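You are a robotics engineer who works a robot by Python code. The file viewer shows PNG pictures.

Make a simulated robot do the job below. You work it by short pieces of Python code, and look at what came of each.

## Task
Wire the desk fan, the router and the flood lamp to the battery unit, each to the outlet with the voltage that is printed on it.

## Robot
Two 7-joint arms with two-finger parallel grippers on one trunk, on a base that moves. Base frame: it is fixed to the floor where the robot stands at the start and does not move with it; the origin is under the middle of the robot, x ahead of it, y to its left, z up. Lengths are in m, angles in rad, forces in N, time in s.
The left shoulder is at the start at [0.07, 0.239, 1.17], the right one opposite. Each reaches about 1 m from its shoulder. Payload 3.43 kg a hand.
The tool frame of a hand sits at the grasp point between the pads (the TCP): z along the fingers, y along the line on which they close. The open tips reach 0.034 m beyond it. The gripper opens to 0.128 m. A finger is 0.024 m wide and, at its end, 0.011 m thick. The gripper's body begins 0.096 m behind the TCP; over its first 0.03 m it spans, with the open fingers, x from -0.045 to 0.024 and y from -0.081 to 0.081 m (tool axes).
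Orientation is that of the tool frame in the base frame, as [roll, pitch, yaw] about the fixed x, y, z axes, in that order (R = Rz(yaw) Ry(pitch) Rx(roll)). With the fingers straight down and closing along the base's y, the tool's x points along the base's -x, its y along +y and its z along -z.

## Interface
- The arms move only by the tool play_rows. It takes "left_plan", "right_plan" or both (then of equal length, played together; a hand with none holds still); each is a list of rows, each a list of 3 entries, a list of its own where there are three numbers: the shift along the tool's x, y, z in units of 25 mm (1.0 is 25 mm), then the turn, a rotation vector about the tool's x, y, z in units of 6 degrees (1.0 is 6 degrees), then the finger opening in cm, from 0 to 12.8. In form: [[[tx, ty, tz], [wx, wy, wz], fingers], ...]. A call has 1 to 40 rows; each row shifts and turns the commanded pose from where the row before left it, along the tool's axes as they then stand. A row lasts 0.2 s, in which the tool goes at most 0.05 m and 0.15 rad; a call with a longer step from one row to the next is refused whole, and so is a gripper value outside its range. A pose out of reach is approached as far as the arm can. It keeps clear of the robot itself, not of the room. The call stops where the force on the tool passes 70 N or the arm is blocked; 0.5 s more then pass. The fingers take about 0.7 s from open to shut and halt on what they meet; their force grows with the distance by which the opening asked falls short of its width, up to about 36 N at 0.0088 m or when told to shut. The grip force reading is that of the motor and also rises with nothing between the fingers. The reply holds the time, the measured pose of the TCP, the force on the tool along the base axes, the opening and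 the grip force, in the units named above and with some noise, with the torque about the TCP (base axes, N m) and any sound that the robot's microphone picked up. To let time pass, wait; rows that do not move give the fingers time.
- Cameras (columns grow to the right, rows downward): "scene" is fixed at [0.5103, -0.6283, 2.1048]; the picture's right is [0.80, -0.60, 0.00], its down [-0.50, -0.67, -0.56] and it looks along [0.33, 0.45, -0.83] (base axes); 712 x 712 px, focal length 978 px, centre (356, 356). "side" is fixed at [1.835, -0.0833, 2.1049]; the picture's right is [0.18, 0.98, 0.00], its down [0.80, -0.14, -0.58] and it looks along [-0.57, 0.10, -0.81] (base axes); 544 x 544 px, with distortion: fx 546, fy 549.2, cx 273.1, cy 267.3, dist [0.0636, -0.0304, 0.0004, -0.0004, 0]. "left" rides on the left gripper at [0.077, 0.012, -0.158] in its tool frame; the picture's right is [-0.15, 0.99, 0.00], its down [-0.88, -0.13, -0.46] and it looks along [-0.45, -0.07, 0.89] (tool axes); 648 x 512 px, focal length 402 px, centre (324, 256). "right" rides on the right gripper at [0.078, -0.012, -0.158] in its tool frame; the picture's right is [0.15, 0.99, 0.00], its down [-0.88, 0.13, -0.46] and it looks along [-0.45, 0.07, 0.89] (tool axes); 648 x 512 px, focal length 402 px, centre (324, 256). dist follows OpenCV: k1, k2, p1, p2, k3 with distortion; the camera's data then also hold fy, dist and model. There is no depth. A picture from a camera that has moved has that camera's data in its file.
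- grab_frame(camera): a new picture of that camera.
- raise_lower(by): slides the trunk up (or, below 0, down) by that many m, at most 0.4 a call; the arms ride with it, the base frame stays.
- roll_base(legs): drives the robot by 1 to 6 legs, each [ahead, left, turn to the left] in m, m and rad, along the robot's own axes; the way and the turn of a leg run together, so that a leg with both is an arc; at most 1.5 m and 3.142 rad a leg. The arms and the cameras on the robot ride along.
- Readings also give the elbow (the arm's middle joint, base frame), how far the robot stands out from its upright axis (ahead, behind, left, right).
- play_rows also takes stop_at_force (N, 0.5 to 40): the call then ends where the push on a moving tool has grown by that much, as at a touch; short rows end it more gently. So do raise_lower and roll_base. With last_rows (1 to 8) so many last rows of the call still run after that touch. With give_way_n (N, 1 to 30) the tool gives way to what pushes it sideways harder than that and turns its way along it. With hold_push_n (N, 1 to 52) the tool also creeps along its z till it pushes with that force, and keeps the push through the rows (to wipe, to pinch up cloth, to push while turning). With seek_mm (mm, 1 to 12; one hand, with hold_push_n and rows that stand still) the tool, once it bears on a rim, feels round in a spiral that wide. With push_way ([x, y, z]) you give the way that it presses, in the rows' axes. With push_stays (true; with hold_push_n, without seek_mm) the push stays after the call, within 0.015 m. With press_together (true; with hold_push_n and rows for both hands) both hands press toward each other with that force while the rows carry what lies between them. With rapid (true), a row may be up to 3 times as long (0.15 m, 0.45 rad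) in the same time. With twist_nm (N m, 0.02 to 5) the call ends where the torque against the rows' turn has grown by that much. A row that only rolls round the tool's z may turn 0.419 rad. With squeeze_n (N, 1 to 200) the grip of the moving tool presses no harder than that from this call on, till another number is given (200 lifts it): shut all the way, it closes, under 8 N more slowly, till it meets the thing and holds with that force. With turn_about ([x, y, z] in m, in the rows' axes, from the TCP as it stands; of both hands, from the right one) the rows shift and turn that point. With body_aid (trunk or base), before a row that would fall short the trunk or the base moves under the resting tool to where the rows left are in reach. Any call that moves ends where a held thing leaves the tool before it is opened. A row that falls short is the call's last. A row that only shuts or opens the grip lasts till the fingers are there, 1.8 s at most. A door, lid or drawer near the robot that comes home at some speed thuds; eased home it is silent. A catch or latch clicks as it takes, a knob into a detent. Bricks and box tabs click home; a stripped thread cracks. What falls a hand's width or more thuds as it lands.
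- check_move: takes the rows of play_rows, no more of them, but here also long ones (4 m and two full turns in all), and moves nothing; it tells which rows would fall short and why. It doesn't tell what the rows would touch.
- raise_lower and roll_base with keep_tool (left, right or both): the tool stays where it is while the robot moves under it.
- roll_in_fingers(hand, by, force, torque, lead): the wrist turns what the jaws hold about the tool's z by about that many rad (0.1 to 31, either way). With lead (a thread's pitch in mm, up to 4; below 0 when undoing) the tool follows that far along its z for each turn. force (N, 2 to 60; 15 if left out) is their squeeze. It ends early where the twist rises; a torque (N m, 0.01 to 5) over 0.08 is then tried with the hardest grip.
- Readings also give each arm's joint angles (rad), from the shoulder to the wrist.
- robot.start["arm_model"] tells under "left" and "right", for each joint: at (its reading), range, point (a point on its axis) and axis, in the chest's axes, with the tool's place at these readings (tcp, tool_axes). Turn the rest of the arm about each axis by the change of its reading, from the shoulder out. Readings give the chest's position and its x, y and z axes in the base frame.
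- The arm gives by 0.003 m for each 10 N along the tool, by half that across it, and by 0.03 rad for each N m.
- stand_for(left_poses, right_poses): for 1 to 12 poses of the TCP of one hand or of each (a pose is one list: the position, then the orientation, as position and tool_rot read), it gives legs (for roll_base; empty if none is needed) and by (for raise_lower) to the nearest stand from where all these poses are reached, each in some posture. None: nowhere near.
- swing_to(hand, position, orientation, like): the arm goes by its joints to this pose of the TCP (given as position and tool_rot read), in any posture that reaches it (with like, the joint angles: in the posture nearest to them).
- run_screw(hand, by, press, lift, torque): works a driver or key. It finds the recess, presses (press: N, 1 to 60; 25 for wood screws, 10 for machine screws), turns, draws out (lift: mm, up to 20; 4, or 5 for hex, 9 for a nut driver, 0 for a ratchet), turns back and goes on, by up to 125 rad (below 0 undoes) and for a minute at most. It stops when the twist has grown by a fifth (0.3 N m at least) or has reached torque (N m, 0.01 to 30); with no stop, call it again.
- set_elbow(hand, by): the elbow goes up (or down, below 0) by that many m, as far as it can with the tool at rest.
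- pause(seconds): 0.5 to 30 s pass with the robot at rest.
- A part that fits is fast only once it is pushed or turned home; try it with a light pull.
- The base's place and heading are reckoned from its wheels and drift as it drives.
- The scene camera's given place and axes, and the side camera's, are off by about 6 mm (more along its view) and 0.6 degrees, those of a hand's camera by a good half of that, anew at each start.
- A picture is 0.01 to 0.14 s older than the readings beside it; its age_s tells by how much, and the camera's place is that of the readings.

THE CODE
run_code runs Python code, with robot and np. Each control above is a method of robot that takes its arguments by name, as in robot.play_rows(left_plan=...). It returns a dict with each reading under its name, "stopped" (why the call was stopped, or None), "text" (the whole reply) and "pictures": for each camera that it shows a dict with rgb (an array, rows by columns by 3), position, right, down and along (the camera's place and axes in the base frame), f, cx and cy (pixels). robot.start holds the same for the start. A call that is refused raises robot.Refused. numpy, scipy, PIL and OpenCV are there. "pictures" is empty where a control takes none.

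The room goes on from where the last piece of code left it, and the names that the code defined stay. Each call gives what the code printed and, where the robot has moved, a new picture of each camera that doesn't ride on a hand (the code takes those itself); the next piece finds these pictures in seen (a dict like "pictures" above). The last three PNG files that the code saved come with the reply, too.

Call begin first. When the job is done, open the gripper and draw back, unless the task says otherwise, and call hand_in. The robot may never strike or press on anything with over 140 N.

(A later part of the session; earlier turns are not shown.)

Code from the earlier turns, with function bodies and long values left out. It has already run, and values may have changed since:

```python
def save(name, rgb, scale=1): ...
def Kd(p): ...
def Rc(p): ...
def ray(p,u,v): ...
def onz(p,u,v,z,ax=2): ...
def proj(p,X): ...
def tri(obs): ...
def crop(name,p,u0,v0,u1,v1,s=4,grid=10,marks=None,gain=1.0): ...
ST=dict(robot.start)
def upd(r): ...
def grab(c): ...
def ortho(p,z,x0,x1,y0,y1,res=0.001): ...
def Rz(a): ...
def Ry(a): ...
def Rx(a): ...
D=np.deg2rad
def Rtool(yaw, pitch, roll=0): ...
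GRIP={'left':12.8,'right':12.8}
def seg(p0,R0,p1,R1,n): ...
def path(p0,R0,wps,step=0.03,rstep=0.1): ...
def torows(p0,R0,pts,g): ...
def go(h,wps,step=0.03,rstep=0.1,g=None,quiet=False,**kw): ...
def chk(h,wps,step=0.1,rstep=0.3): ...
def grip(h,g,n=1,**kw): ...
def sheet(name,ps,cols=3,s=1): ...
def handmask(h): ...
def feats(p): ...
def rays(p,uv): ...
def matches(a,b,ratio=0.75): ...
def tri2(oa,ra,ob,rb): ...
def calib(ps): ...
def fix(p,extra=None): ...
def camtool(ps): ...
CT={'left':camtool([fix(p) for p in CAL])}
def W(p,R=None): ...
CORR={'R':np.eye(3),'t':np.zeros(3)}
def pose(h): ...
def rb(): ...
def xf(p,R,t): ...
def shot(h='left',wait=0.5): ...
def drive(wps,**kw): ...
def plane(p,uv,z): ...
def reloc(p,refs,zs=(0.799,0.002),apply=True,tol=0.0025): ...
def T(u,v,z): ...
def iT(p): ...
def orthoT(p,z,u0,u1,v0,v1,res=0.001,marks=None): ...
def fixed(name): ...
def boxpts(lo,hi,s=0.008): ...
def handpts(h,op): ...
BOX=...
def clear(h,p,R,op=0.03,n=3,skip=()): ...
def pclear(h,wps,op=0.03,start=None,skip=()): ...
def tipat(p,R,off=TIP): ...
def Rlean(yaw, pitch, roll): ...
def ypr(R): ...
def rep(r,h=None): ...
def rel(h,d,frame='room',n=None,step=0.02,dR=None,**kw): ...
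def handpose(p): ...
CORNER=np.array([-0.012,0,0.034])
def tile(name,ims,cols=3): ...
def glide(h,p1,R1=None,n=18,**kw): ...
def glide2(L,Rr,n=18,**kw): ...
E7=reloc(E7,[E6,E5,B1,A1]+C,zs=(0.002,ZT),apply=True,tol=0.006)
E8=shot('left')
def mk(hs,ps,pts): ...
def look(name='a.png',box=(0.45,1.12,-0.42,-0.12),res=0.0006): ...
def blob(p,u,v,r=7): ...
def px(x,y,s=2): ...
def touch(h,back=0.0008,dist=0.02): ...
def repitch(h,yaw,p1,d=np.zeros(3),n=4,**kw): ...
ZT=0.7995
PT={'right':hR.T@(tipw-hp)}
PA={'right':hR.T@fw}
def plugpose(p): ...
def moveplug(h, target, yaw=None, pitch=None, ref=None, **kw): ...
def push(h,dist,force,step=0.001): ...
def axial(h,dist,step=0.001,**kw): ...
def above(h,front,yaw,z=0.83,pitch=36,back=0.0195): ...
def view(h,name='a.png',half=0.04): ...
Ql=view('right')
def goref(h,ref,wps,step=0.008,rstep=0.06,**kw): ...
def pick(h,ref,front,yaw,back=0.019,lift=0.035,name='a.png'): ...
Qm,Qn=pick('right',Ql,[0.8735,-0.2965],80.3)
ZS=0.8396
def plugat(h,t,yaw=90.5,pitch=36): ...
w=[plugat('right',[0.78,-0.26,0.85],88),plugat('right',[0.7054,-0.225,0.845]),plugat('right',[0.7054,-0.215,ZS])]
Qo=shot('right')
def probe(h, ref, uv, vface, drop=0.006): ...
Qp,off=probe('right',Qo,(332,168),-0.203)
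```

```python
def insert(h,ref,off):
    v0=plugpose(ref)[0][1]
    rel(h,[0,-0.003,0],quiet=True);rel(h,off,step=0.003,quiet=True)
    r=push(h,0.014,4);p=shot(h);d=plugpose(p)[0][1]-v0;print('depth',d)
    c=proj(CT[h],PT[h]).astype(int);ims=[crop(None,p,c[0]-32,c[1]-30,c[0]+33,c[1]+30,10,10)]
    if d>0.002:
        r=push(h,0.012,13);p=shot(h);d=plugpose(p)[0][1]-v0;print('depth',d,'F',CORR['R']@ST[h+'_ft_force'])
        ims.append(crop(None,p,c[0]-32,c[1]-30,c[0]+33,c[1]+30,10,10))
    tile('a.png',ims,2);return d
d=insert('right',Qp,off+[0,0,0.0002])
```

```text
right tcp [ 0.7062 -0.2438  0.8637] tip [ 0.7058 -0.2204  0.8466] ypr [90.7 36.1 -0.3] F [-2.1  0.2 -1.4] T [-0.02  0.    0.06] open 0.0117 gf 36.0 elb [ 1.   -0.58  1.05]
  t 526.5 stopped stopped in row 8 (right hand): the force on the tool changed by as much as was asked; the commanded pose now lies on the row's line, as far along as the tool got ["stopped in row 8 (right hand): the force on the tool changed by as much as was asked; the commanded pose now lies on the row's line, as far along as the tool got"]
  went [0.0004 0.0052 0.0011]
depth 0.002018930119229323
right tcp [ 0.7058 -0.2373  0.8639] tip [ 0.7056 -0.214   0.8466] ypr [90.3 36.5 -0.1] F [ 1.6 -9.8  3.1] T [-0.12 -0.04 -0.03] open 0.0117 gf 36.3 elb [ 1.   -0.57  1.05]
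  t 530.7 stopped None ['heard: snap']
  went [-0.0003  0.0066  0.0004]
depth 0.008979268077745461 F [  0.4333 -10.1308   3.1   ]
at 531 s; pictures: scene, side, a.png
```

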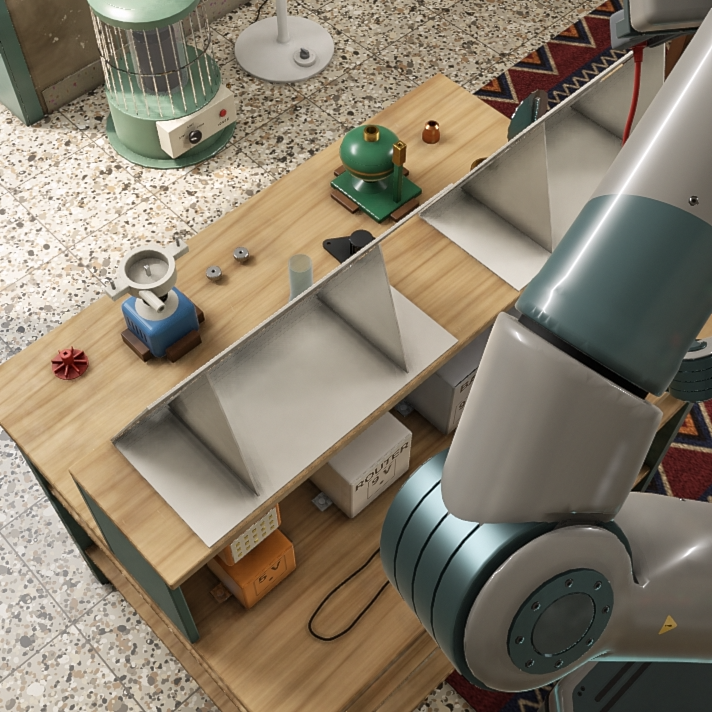

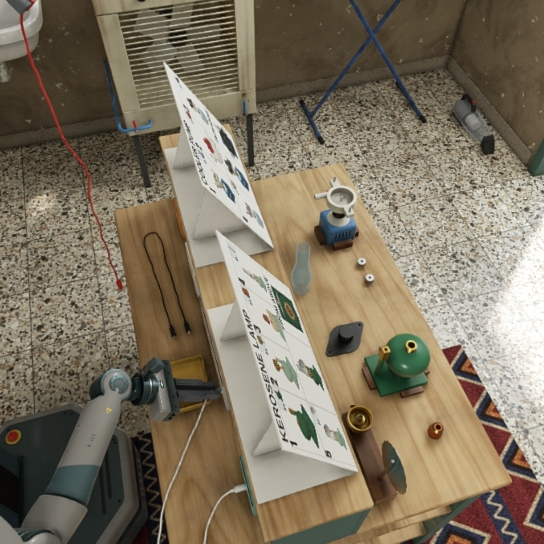

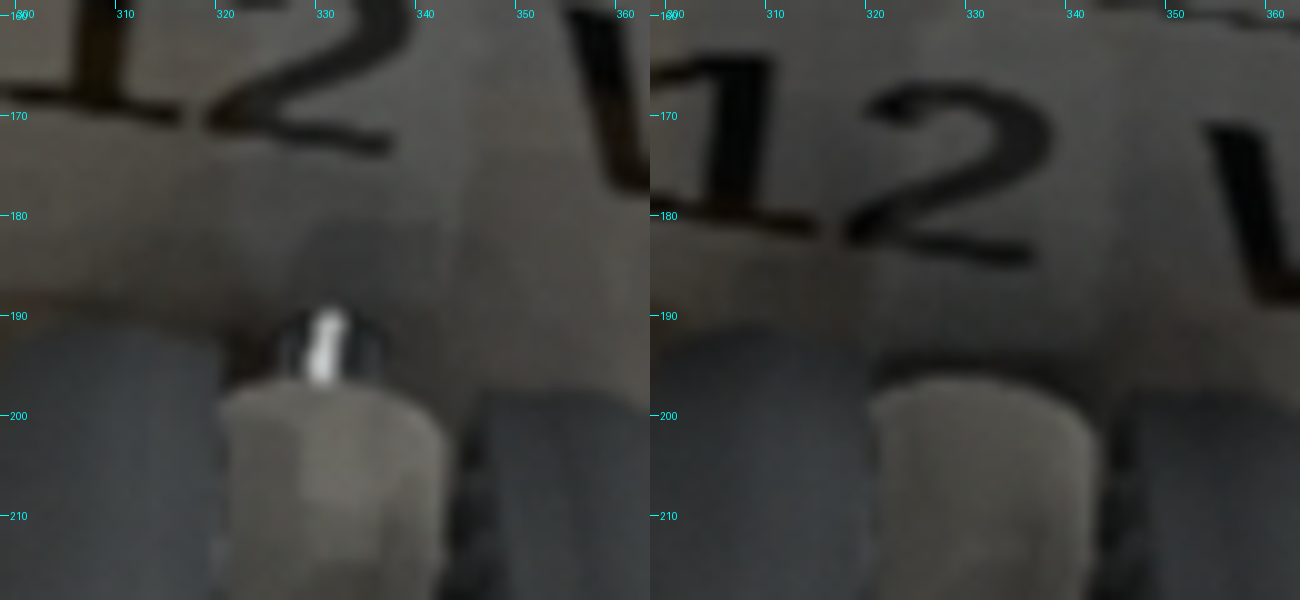

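```python
def test_release(h,op=2.6):
    F=CORR['R']@ST[h+'_ft_force']
    F=axial(h,max(-0.008,min(-0.001,(F[1]+1.5)/2000)))
    for i in range(6):
        if F[1]>1.3: break
        F=axial(h,-0.0007)
    axial(h,0.004);F=axial(h,-0.002)
    rel(h,[np.clip(F[0]/6000,-0.0005,0.0005),0,np.clip(F[2]/6000,-0.0005,0.0005)],quiet=True)
    grip(h,op)
    rel(h,[0,-0.012,0.035],step=0.008,quiet=True)
test_release('right')
w=[tipat([0.68,-0.30,0.92],Rtool(D(90),D(40)),CORNER)]
go('right',w,step=0.02)
Qq=shot('right');save('a.png',Qq['rgb'],1.5)
E9=look('b.png',(0.0,1.2,-0.45,-0.12),0.0009)
```

```text
axial -0.0043 tip [ 0.7052 -0.1897  0.8391] F [ 1.2 -3.4  1.2] []
axial -0.0007 tip [ 0.7052 -0.1897  0.8392] F [ 1.1 -0.5 -0.3] []
axial -0.0007 tip [ 0.7053 -0.1897  0.8392] F [-0.8  1.2 -1. ] []
axial -0.0007 tip [ 0.7051 -0.1897  0.8392] F [ 0.4  2.7 -0.2] []
axial 0.004 tip [ 0.7049 -0.1897  0.8392] F [ 2.1 -4.6  0.2] []
axial -0.002 tip [ 0.7049 -0.1897  0.8392] F [ 0.2 -2.1 -0.3] []
right tcp [ 0.7054 -0.2357  0.864 ] tip [ 0.7051 -0.2124  0.8468] ypr [90.7 36.3 -0.2] F [-0.1  0.7  0.1] T [-0.   -0.02  0.02] open 0.0263 gf 0.1 elb [ 1.   -0.57  1.05]
  t 538.9 stopped None []
right tcp [ 0.6784 -0.3159  0.9525] tip [ 0.6785 -0.2936  0.934 ] ypr [90.  39.7  0.3] F [-0.4 -0.3 -0.2] T [ 0.02 -0.   -0.03] open 0.0263 gf 0.1 elb [ 0.99 -0.59  1.04]
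  t 541.8 stopped None []
at 543 s; pictures: scene, side, a.png, b.png
```

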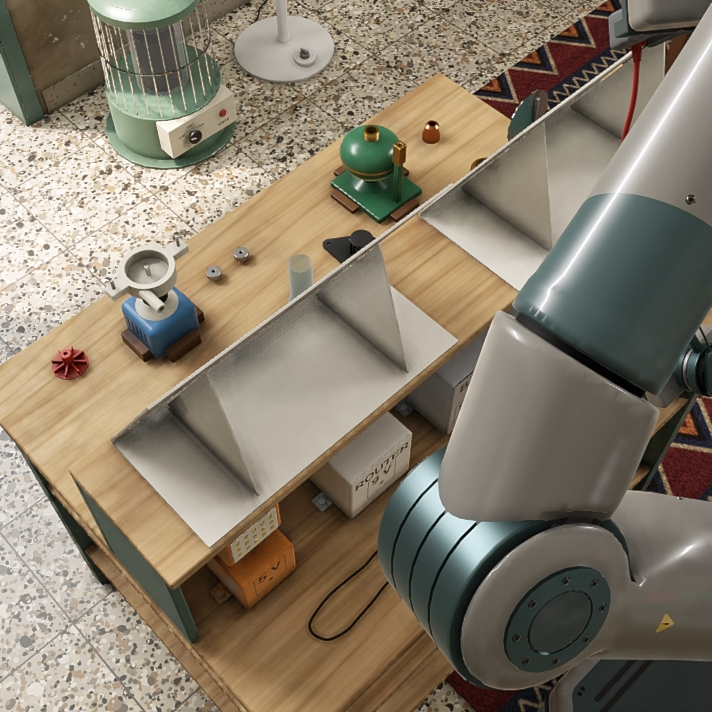

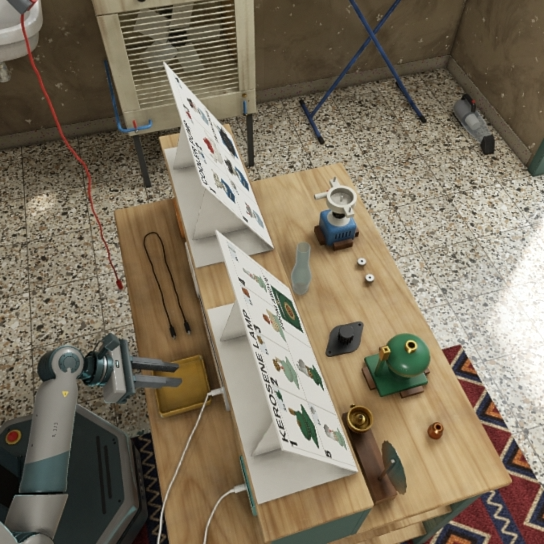

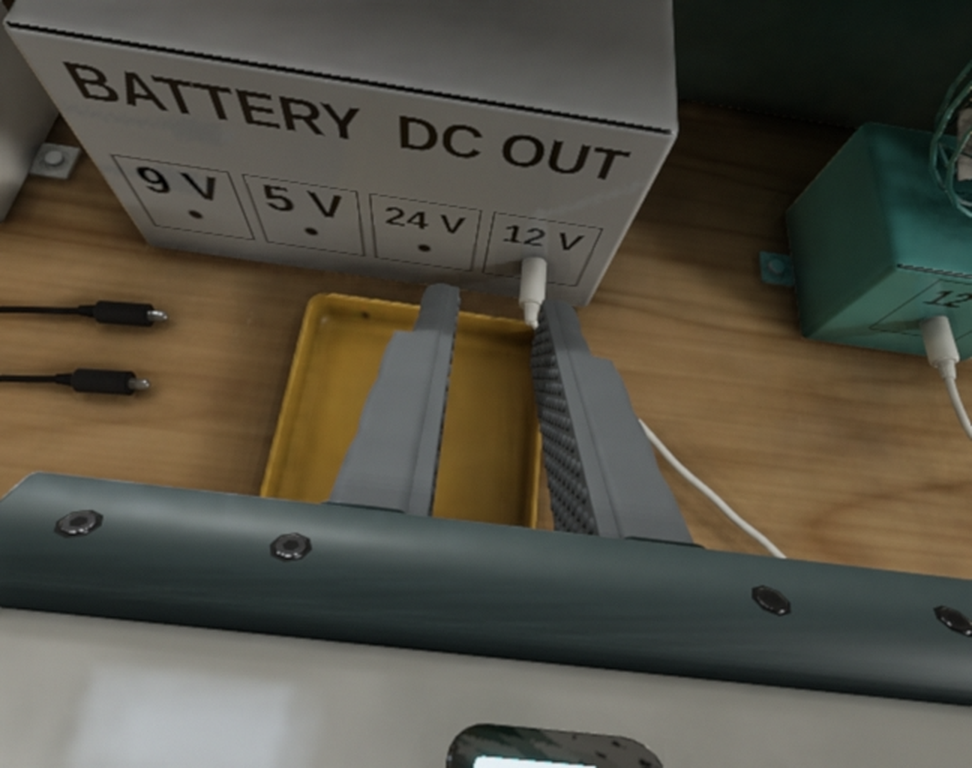

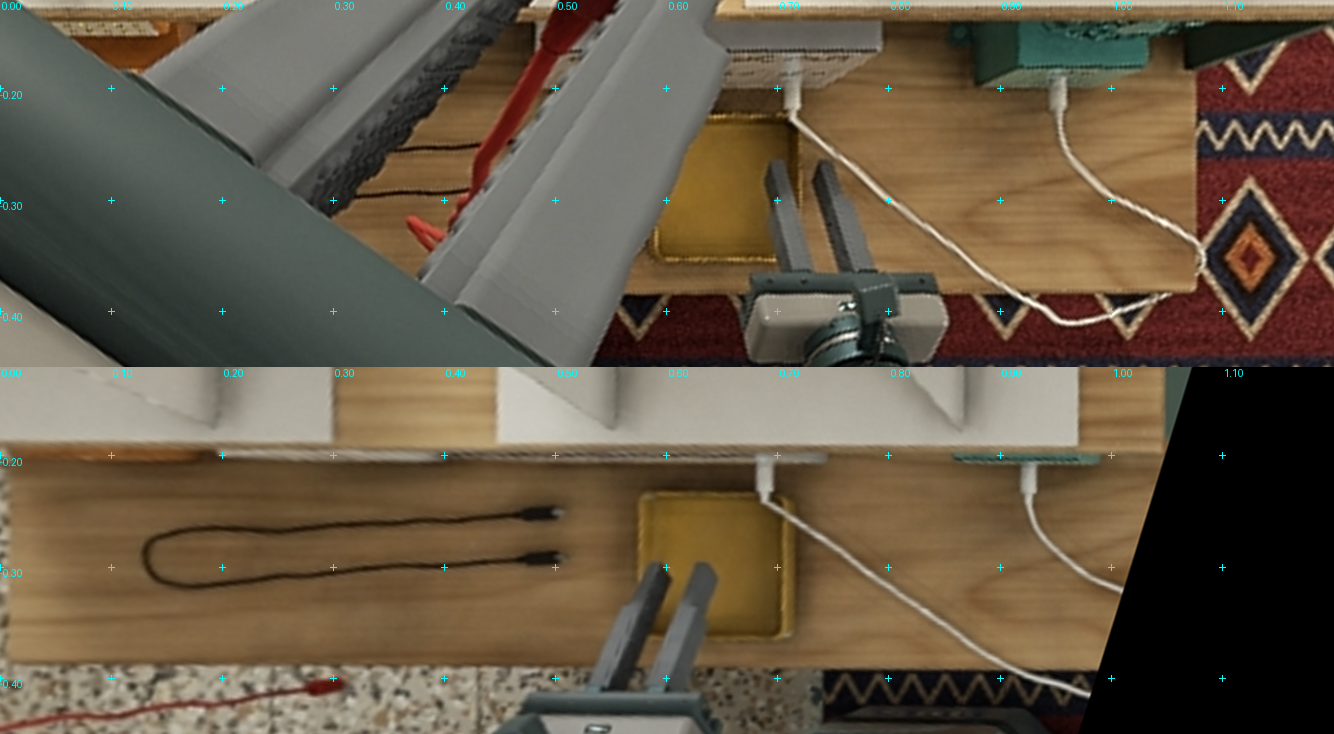

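```python
for k in ('flood','router','battery','fan'): BOX[k][0][1]=-0.203
BOX['tray']=([0.583,-0.355,0.79],[0.715,-0.222,0.824])
go('right',[tipat([0.70,-0.33,0.93],Rtool(D(85),D(42)),CORNER)],step=0.02)
r=drive([(0.22,-0.778,None)],stop_at_force=15)
E10=shot('left');E10=reloc(E10,[E7,E8,E9],zs=(0.002,ZT),apply=True,tol=0.005);print(rb()[0],rb()[2])
Qr=shot('right');save('a.png',Qr['rgb'],2)
ortho(E10,ZT+0.004,0.0,0.8,-0.45,-0.12,0.0007).save('b.png')
```

```text
right tcp [ 0.6987 -0.3479  0.9602] tip [ 0.7006 -0.3265  0.9407] ypr [85.  42.2 -0.1] F [ 0.9  0.3 -1.2] T [ 0.01  0.02 -0.01] open 0.0263 gf 0.1 elb [ 1.   -0.61  1.03]
  t 543.8 stopped None []
[[0.015, 0.393, 0.0]] -> room [ 0.2106 -0.7796  0.    ] 1.550870453295245 [0.486, 0.299, 0.637, 0.458]
left tcp [ 0.0026 -0.3485  1.6895] tip [ 0.0137 -0.3327  1.6679] ypr [54.7 48.1 -0.2] F [ 0.5 -0.6 -0.4] T [-0.02  0.   -0.01] open 0.0117 gf 23.1 elb [-0.34 -0.51  1.65]
right tcp [ 0.2985 -0.3305  0.9571] tip [ 0.3005 -0.3091  0.9376] ypr [84.7 42.3  0. ] F [-0.7  0.  -0.1] T [-0.01  0.03 -0.05] open 0.0263 gf 0.0 elb [ 0.6  -0.6   1.03]
  t 552.4 stopped None []
inliers 1170 of 1280 turn 0.0048 shift at [0.0163 1.2686] = [-0.0081 -0.0023] spread [0.5509 0.4916]
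[ 0.2125 -0.7809  0.    ] 1.5556937821241617
at 557 s; pictures: scene, side, a.png, b.png
```

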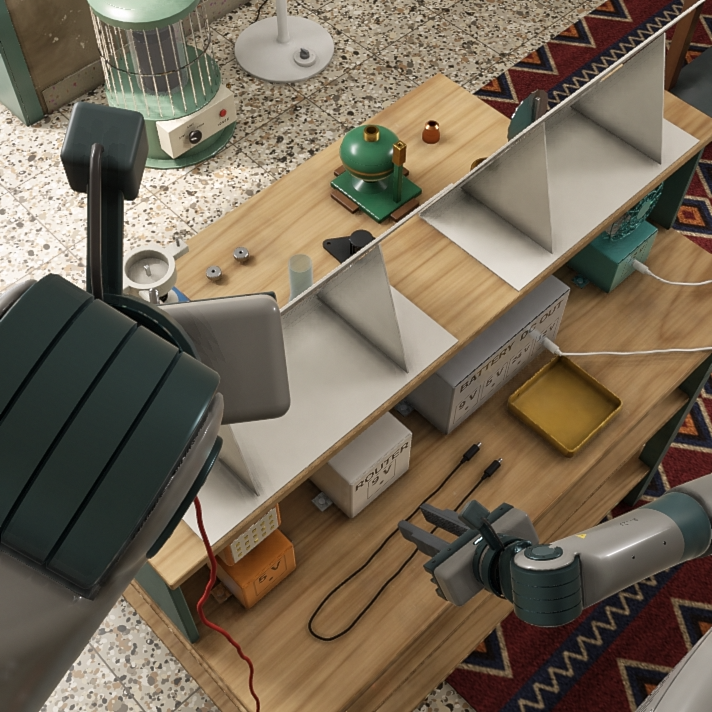

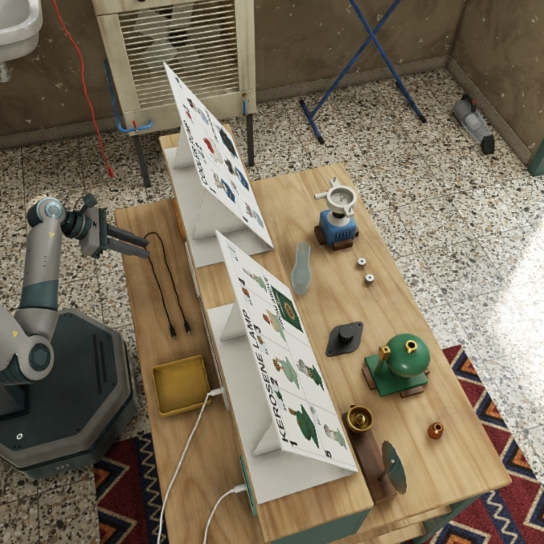

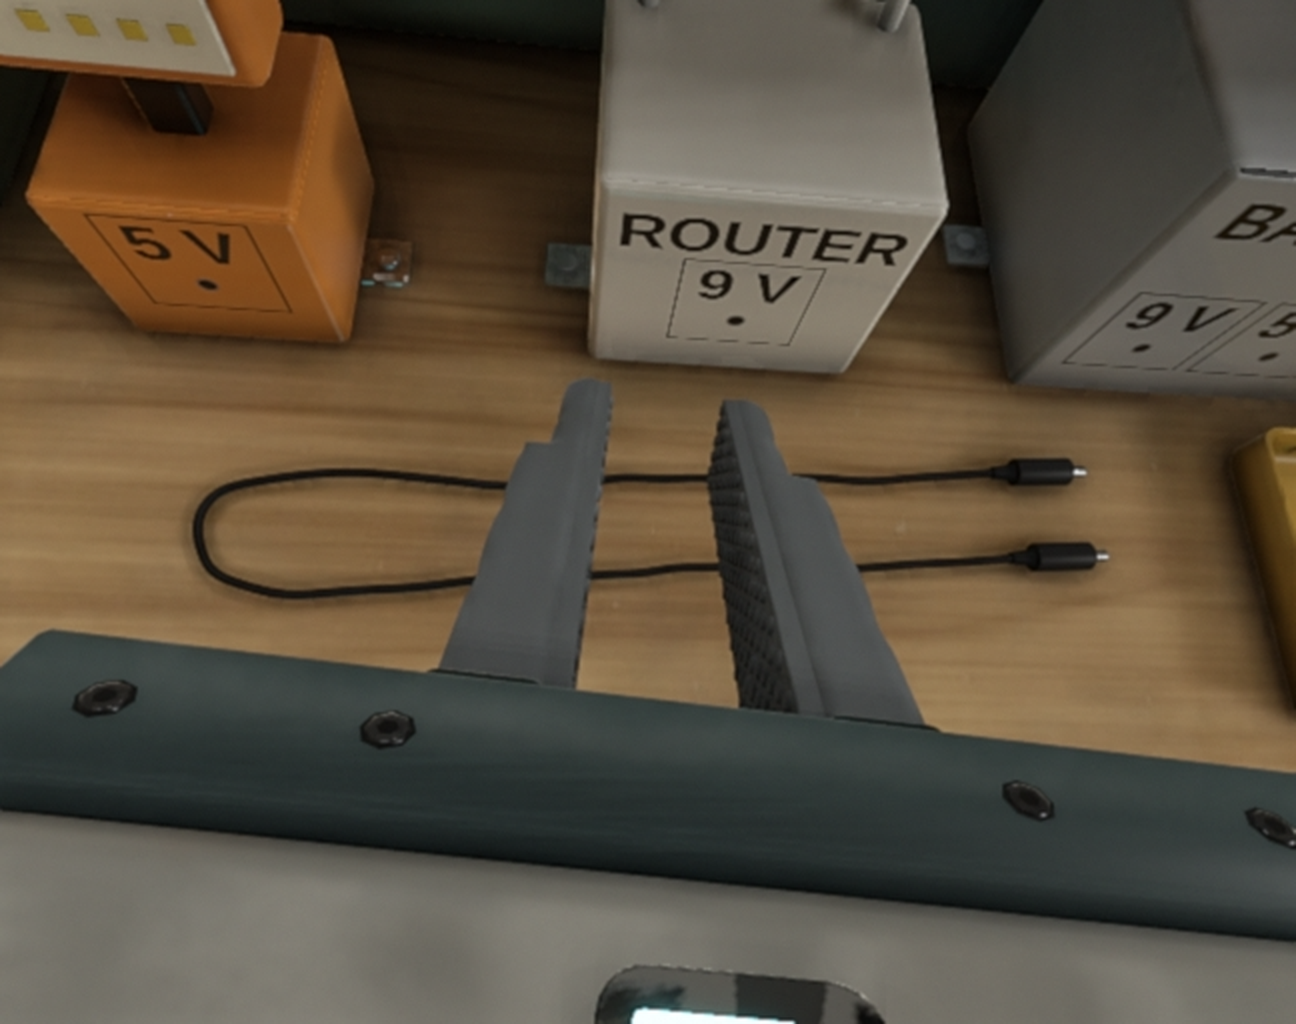

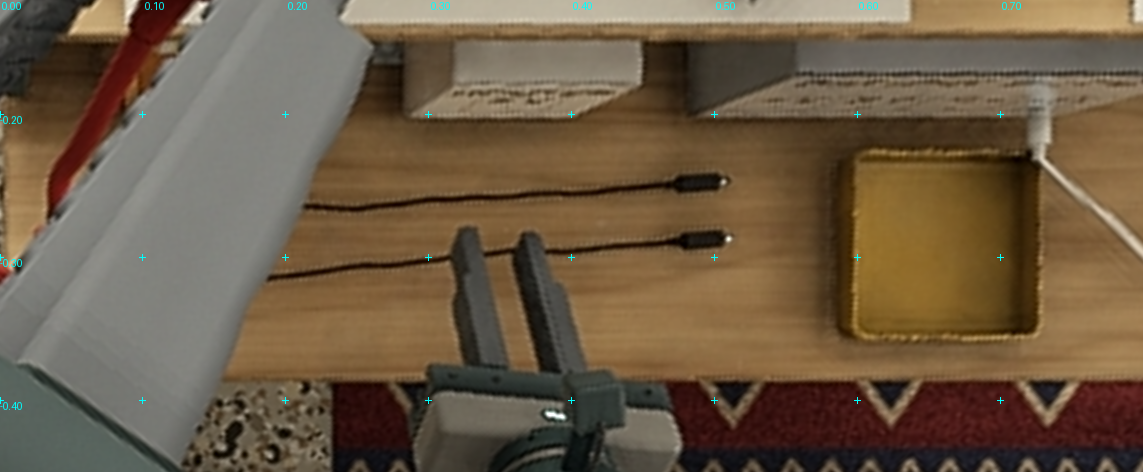

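```python
BOX['router']=([0.283,-0.203,0.79],[0.398,-0.08,0.91]);BOX['flood']=([0.08,-0.203,0.79],[0.185,-0.08,0.99])
a=onz(Qr,*px(1072,471),ZT+0.006);b=onz(Qr,*px(1012,472),ZT+0.006);print(a,b)
print('sockets',[onz(Qr,*blob(Qr,*px(*q)),ZS) for q in[(207,284),(735,320),(1142,347)]])
def abovec(h,c,yaw,z,pitch=36): return tipat([c[0],c[1],z],Rtool(D(yaw),D(pitch)),CORNER)
cc=a+(b-a)/np.linalg.norm(b-a)*0.019
for yw in (20,25,30): print(yw,clear('right',*abovec('right',cc,yw,0.8),0.028))
w=[abovec('right',[0.44,-0.29],55,0.88),abovec('right',cc,27,0.828)]
pclear('right',w,0.028);c=chk('right',w+[abovec('right',cc,27,0.80)],step=0.03)
if 'every' in c['text']:
    r=go('right',w,step=0.02,g=2.8);print(r['right_joint angles'])
    Qs=view('right',half=0.05)
```

```text
[ 0.5034 -0.2484  0.8055] [ 0.4743 -0.2508  0.8055]
sockets [array([ 0.1323, -0.2084,  0.8396]), array([ 0.341 , -0.2056,  0.8396]), array([ 0.5216, -0.2032,  0.8396])]
20 [(-0.0, 'body', 'router'), (0.019, 'finger', 'battery'), (0.032, 'finger', 'router')]
25 [(0.009, 'body', 'router'), (0.018, 'finger', 'battery'), (0.037, 'finger', 'router')]
30 [(0.018, 'finger', 'battery'), (0.019, 'body', 'router'), (0.043, 'finger', 'router')]
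0 [ 0.4283 -0.3068  0.9097] min (0.065, 'finger', 'router') end [(0.068, 'finger', 'router'), (0.077, 'finger', 'battery')]
1 [ 0.4662 -0.2592  0.8577] min (0.018, 'finger', 'battery') end [(0.018, 'finger', 'battery'), (0.02, 'body', 'router')]
9 rows: every row is in reach
right tcp [ 0.4652 -0.2606  0.8581] tip [ 0.4861 -0.2499  0.8411] ypr [27.  36.  -0.2] F [-0.1  0.9 -0.1] T [-0.01 -0.02  0.  ] open 0.0276 gf 0.0 elb [ 0.53 -0.59  1.02]
  t 564.3 stopped None []
[0.239, 0.239, -0.827, 1.618, -0.59, -1.85, -1.401]
corner [ 0.4827 -0.2506  0.8282] [27.1 35.8 -0.1]
at 566 s; pictures: scene, side, a.png
```

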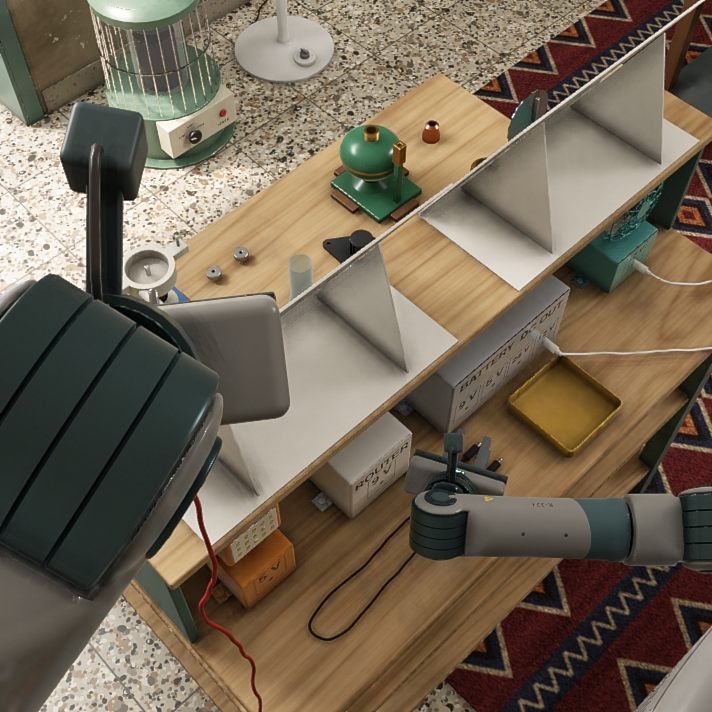

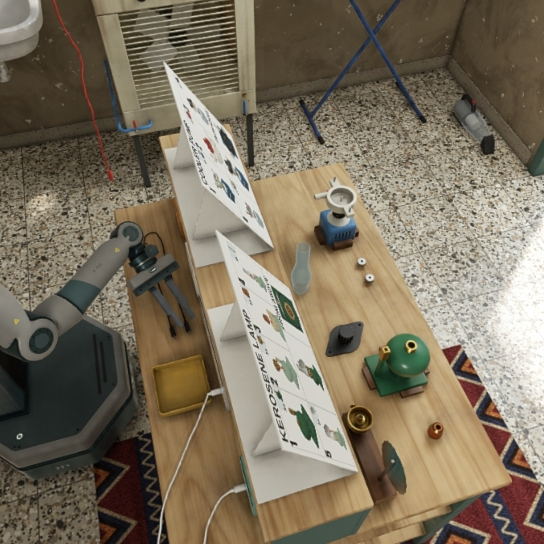

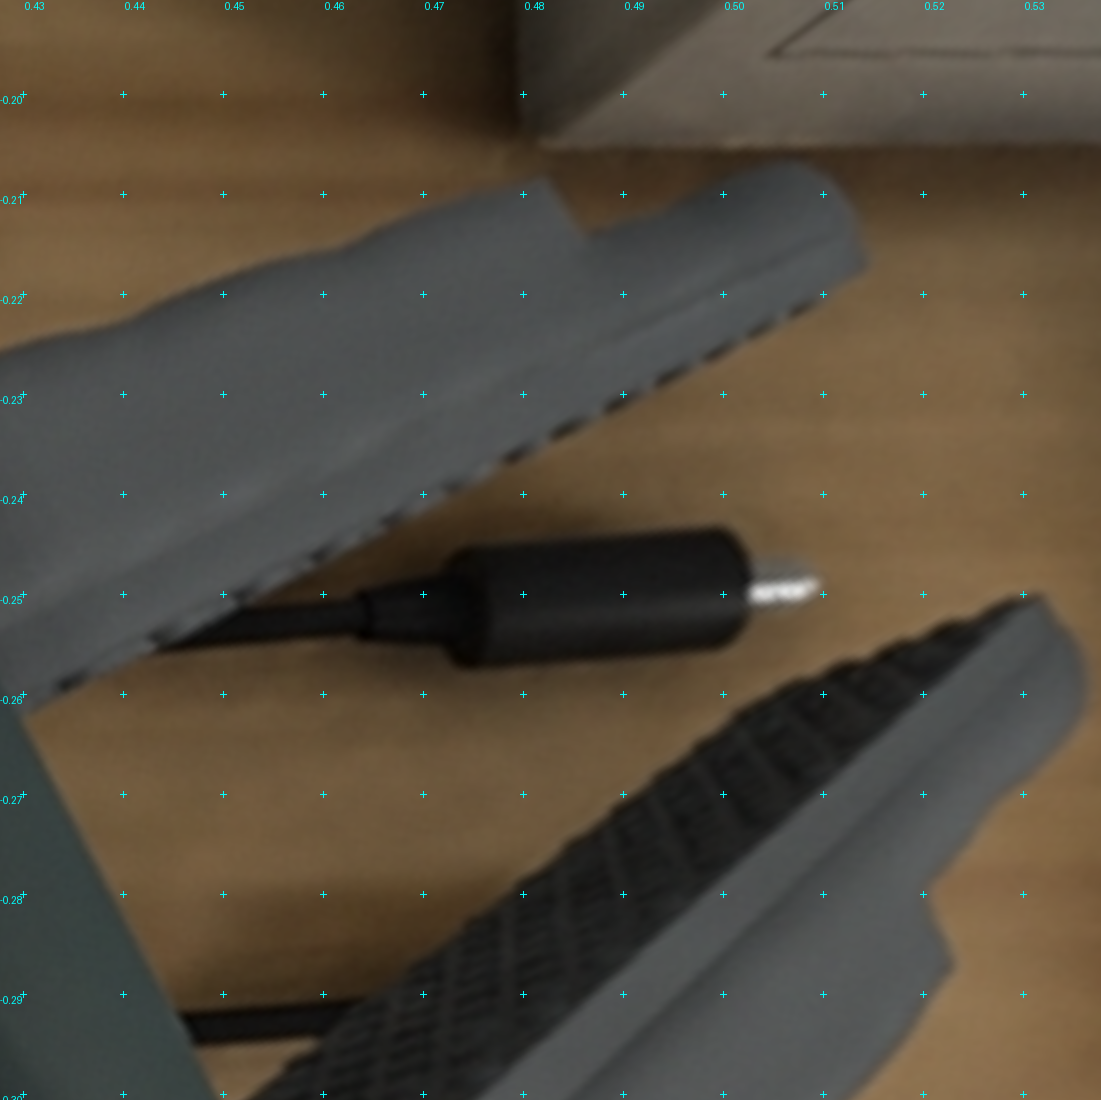

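```python
fr=np.array([0.4812,-0.2508])+0.019*np.array([np.cos(D(27)),np.sin(D(27))])
Qt,Qu=pick('right',Qs,fr,27,lift=0.02)
```

```text
right tcp [ 0.4653 -0.2602  0.8422] tip [ 0.4863 -0.2495  0.8252] ypr [27.1 35.8 -0. ] F [-0.3 -0.4  0. ] T [0.   0.04 0.03] open 0.0276 gf 0.0 elb [ 0.53 -0.6   1.01]
  t 570.8 stopped None []
touch True corner [ 0.4835 -0.2511  0.7999] F [-1.3  0.1  0.1]
right tcp [ 0.4651 -0.2603  0.83  ] tip [ 0.4861 -0.2496  0.8131] ypr [27.1 35.7  0.1] F [ 0.4 -0.6 -0.7] T [ 0.03 -0.01  0.  ] open 0.0114 gf 36.6 elb [ 0.52 -0.59  1.01]
  t 575.0 stopped None []
right tcp [ 0.4645 -0.2608  0.8524] tip [ 0.4854 -0.2501  0.8354] ypr [27.1 35.9 -0. ] F [-0.2 -0.3 -0.2] T [-0.03  0.01  0.  ] open 0.0114 gf 36.3 elb [ 0.53 -0.6   1.02]
  t 577.3 stopped None []
at 578 s; pictures: scene, side, a.png
```

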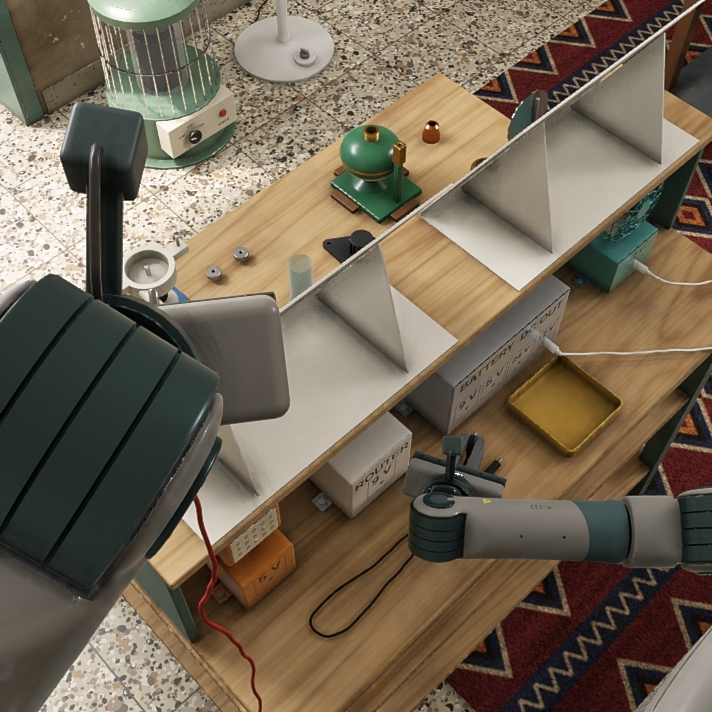

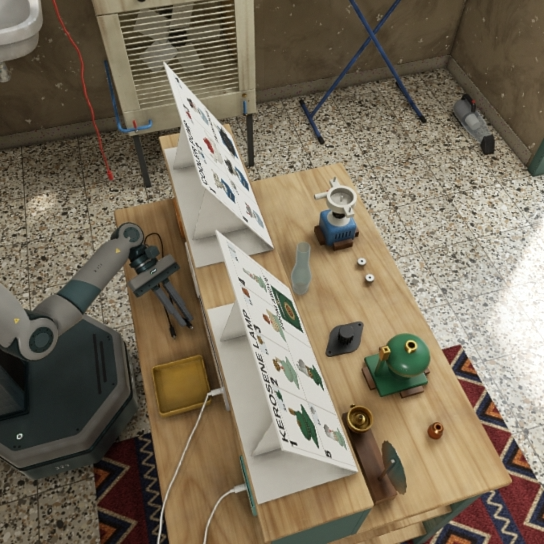

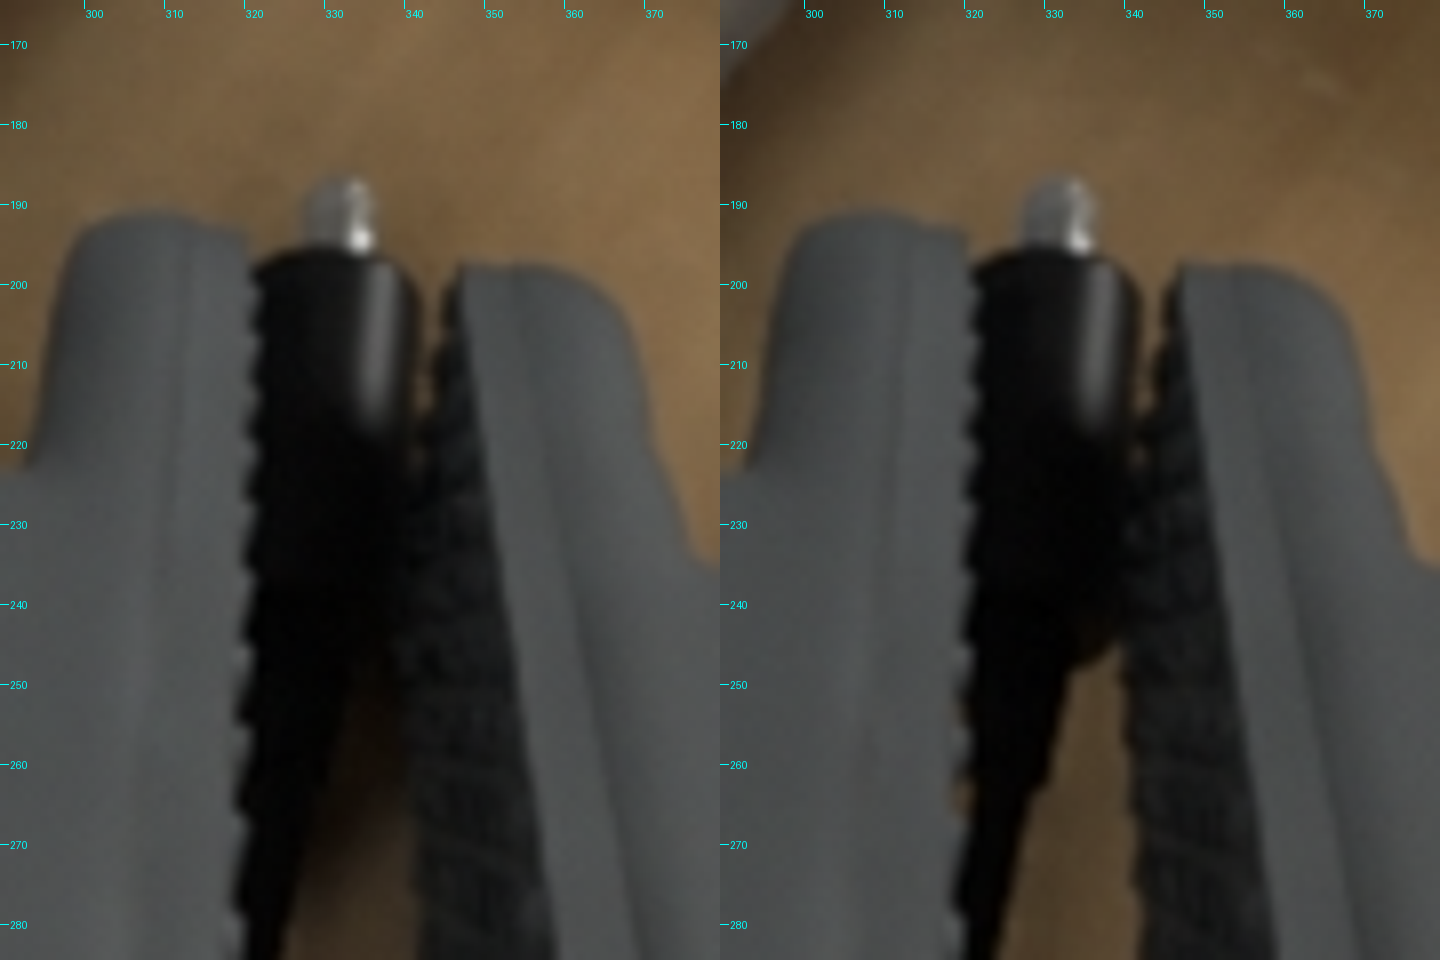

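```python
def setplug(h,p,u,vtop):
    hp,hR=handpose(p);zc=(hp+hR@CORNER)[2]
    fw=hR@[0,0,1];fw[2]=0;fw/=np.linalg.norm(fw)
    tipw=onz(p,u-0.4,vtop+4.6,zc+0.0054)+0.0025*fw
    PT[h]=hR.T@(tipw-hp);PA[h]=hR.T@fw;print('tip in tool',PT[h],PA[h],'ahead of corner',(tipw-hp-hR@CORNER)@fw)
setplug('right',Qt,332.4,186.3)
w=[plugat('right',[0.47,-0.24,0.86],45),plugat('right',[0.39,-0.235,0.865],75),plugat('right',[0.341,-0.22,ZS+0.002])]
pclear('right',w,0.012);chk('right',w)
goref('right',Qu,w,step=0.01)
Qv=shot('right');save('b.png',Qv['rgb'],2)
print(plugpose(Qv))
```

```text
tip in tool [ 0.0092 -0.0002  0.0541] [0.5859 0.002  0.8105] ahead of corner 0.028750146811170985
0 [ 0.4353 -0.2749  0.8844] min (0.029, 'finger', 'battery') end [(0.045, 'finger', 'battery'), (0.056, 'finger', 'router')]
1 [ 0.3774 -0.2826  0.8894] min (0.038, 'finger', 'router') end [(0.042, 'finger', 'router'), (0.088, 'finger', 'battery')]
2 [ 0.3416 -0.2692  0.866 ] min (0.032, 'finger', 'router') end [(0.032, 'finger', 'router'), (0.121, 'cam', 'shelf')]
5 rows: every row is in reach
right tcp [ 0.3427 -0.2682  0.8672] tip [ 0.3425 -0.2447  0.8502] ypr [90.2 36.  -0.4] F [-0.  -0.1 -0.2] T [-0.   -0.02 -0.01] open 0.0114 gf 35.7 elb [ 0.65 -0.6   1.06]
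  t 582.2 stopped None []
(array([ 0.3426, -0.221 ,  0.8429]), array([-0.0032,  1.0001, -0.0042]))
at 583 s; pictures: scene, side, b.png
```

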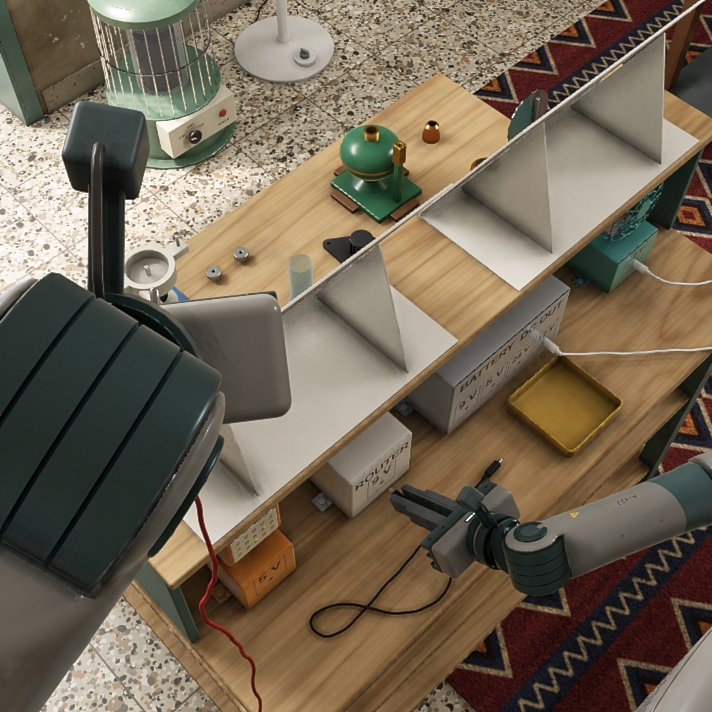

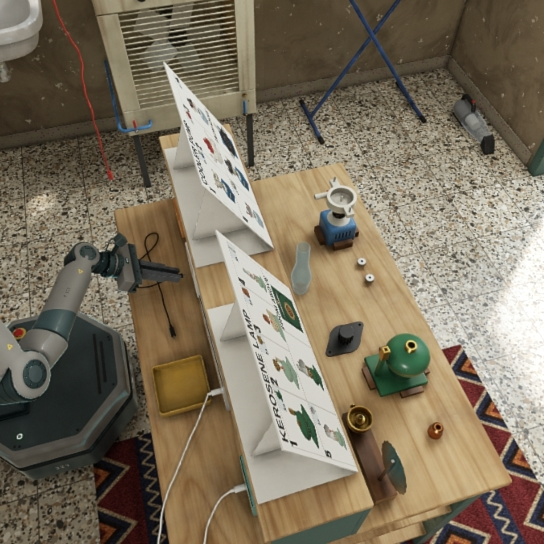

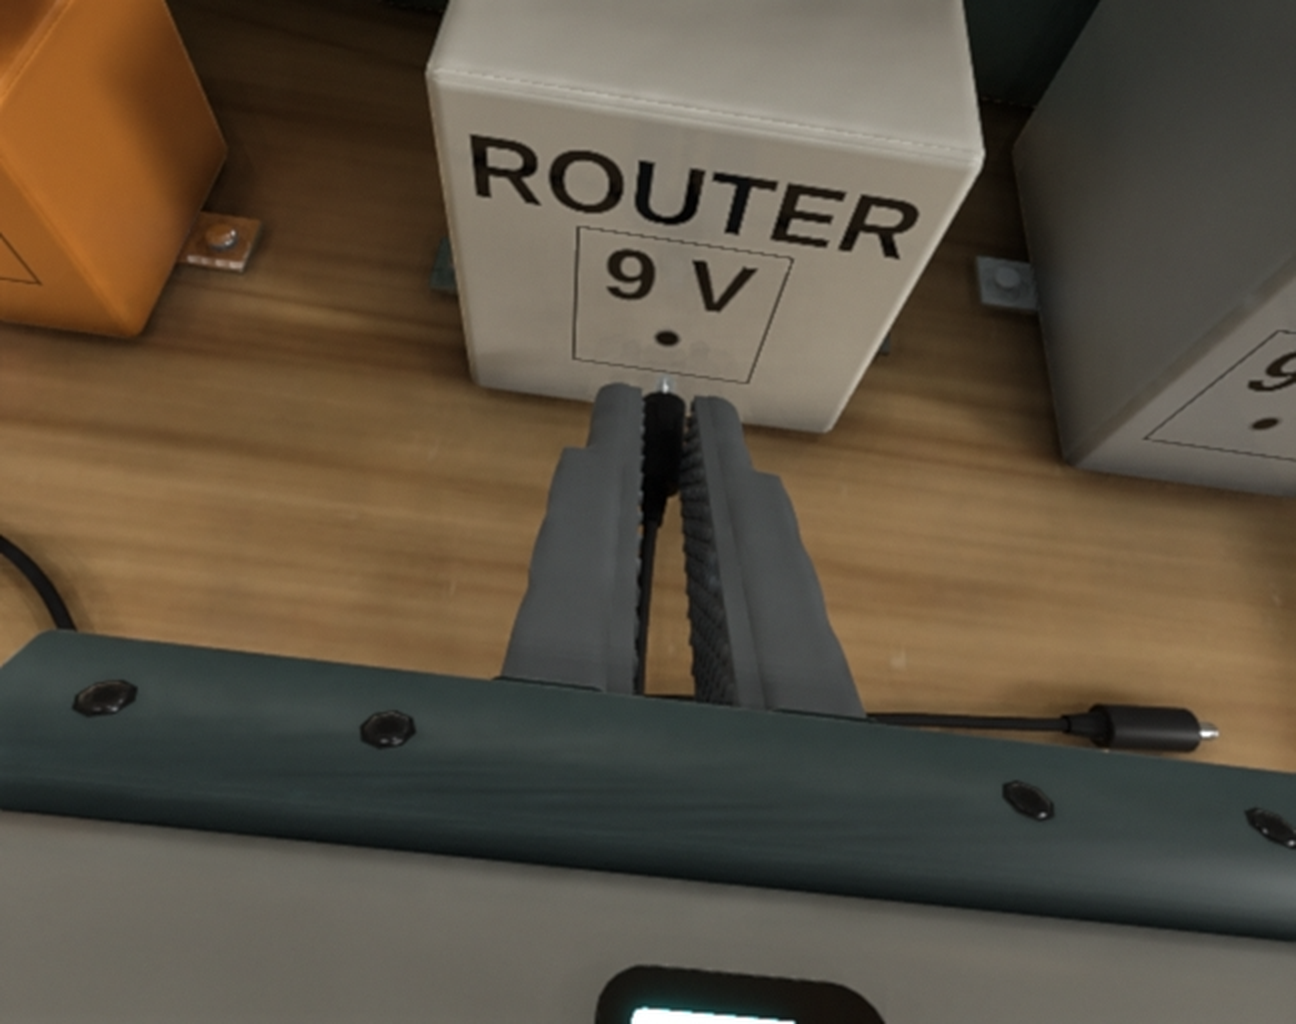

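```python
g=onz(Qv,*blob(Qv,*px(666,338)),ZS);print(g)
Qw,off=probe('right',Qv,px(666,338),g[1])
```

```text
[ 0.342  -0.2057  0.8396]
hole px [333.1159 168.7525] socket guess [ 0.342  -0.2057  0.8396]
right tcp [ 0.342  -0.2598  0.8574] tip [ 0.3417 -0.2364  0.8403] ypr [90.3 36.1 -0.4] F [-0.2 -0.5 -0.2] T [ 0.01 -0.05 -0.02] open 0.0114 gf 36.2 elb [ 0.65 -0.6   1.05]
  t 583.8 stopped None []
right tcp [ 0.3431 -0.2532  0.8558] tip [ 0.3428 -0.2297  0.8387] ypr [90.4 36.1 -0.5] F [-0.6 -1.  -0.2] T [-0.01  0.    0.03] open 0.0114 gf 36.1 elb [ 0.64 -0.6   1.06]
  t 586.5 stopped stopped in row 11 (right hand): the force on the tool changed by as much as was asked; the commanded pose now lies on the row's line, as far along as the tool got ["stopped in row 11 (right hand): the force on the tool changed by as much as was asked; the commanded pose now lies on the row's line, as far along as the tool got"]
  went [ 0.0012  0.0067 -0.0016]
touched True tip [ 0.3436 -0.2051  0.8323] hole px [331.9083 181.0131] socket [ 0.3426 -0.2051  0.8376] offset [-0.001   0.      0.0053]
at 587 s; pictures: scene, side, a.png
```

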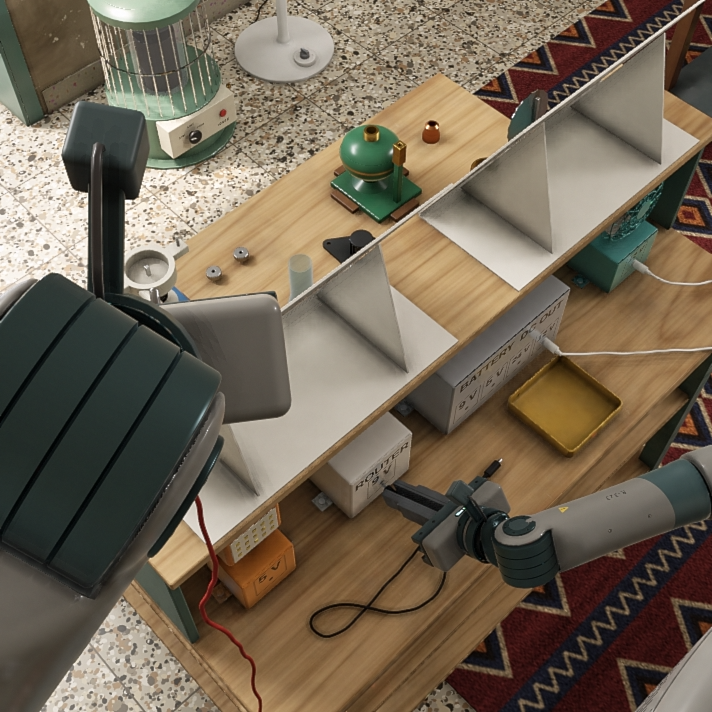

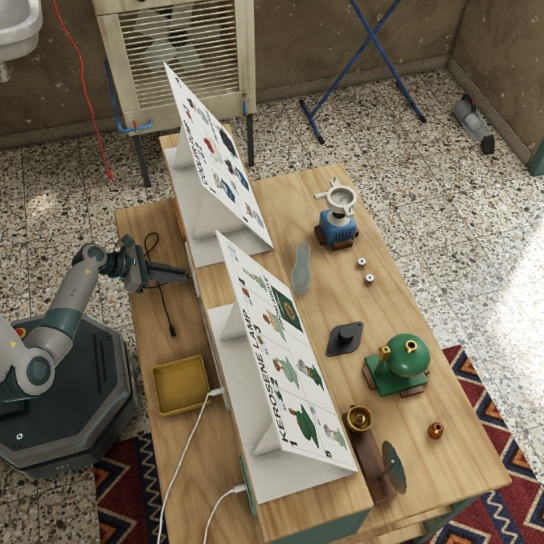

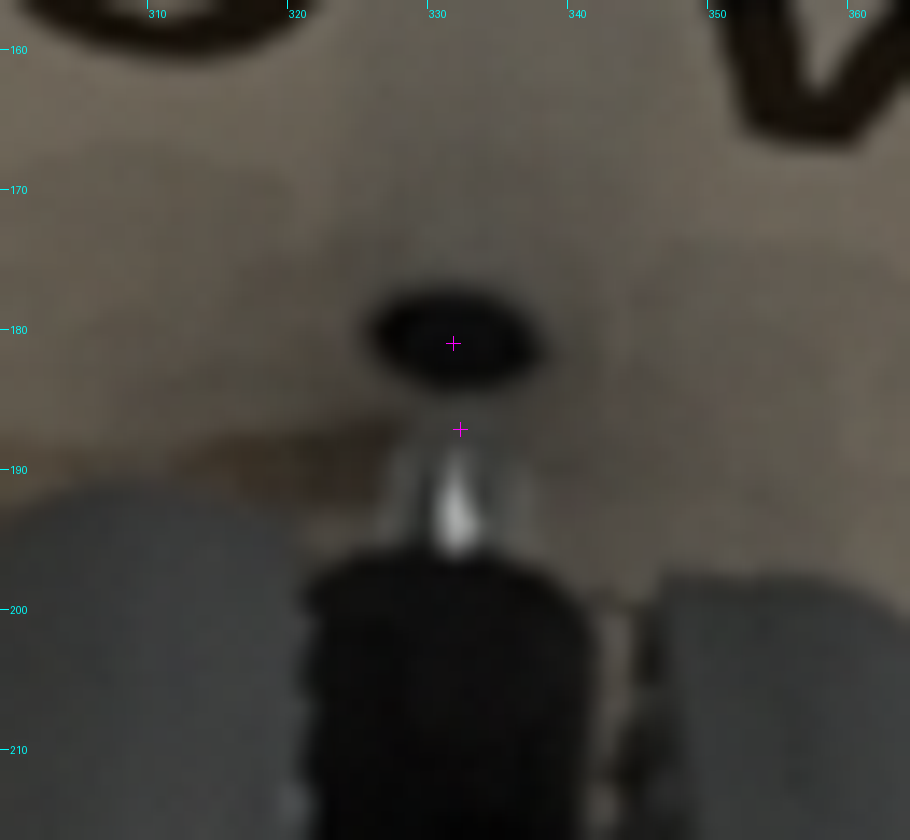

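```python
d=insert('right',Qw,off)
```

```text
right tcp [ 0.3423 -0.25    0.8639] tip [ 0.3421 -0.2266  0.8468] ypr [90.1 36.  -0.4] F [ 0.1  1.1 -0.9] T [ 0.01 -0.01  0.01] open 0.0114 gf 36.2 elb [ 0.65 -0.59  1.06]
  t 591.1 stopped stopped in row 10 (right hand): the force on the tool changed by as much as was asked; the commanded pose now lies on the row's line, as far along as the tool got ["stopped in row 10 (right hand): the force on the tool changed by as much as was asked; the commanded pose now lies on the row's line, as far along as the tool got"]
  went [0.001  0.006  0.0013]
depth 0.0034823515032717522
right tcp [ 0.3409 -0.2434  0.8629] tip [ 0.3407 -0.2199  0.8459] ypr [90.3 36.  -0.4] F [ 1.  -1.   1.8] T [-0.02 -0.01 -0.04] open 0.0114 gf 36.0 elb [ 0.64 -0.59  1.05]
  t 594.9 stopped stopped in row 12 (right hand): the force on the tool changed by as much as was asked; the commanded pose now lies on the row's line, as far along as the tool got ['heard: snap', "stopped in row 12 (right hand): the force on the tool changed by as much as was asked; the commanded pose now lies on the row's line, as far along as the tool got"]
  went [-0.0013  0.0067 -0.001 ]
depth 0.00921106572605937 F [ 0.6581 -1.0281  2.4   ]
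at 596 s; pictures: scene, side, a.png
```

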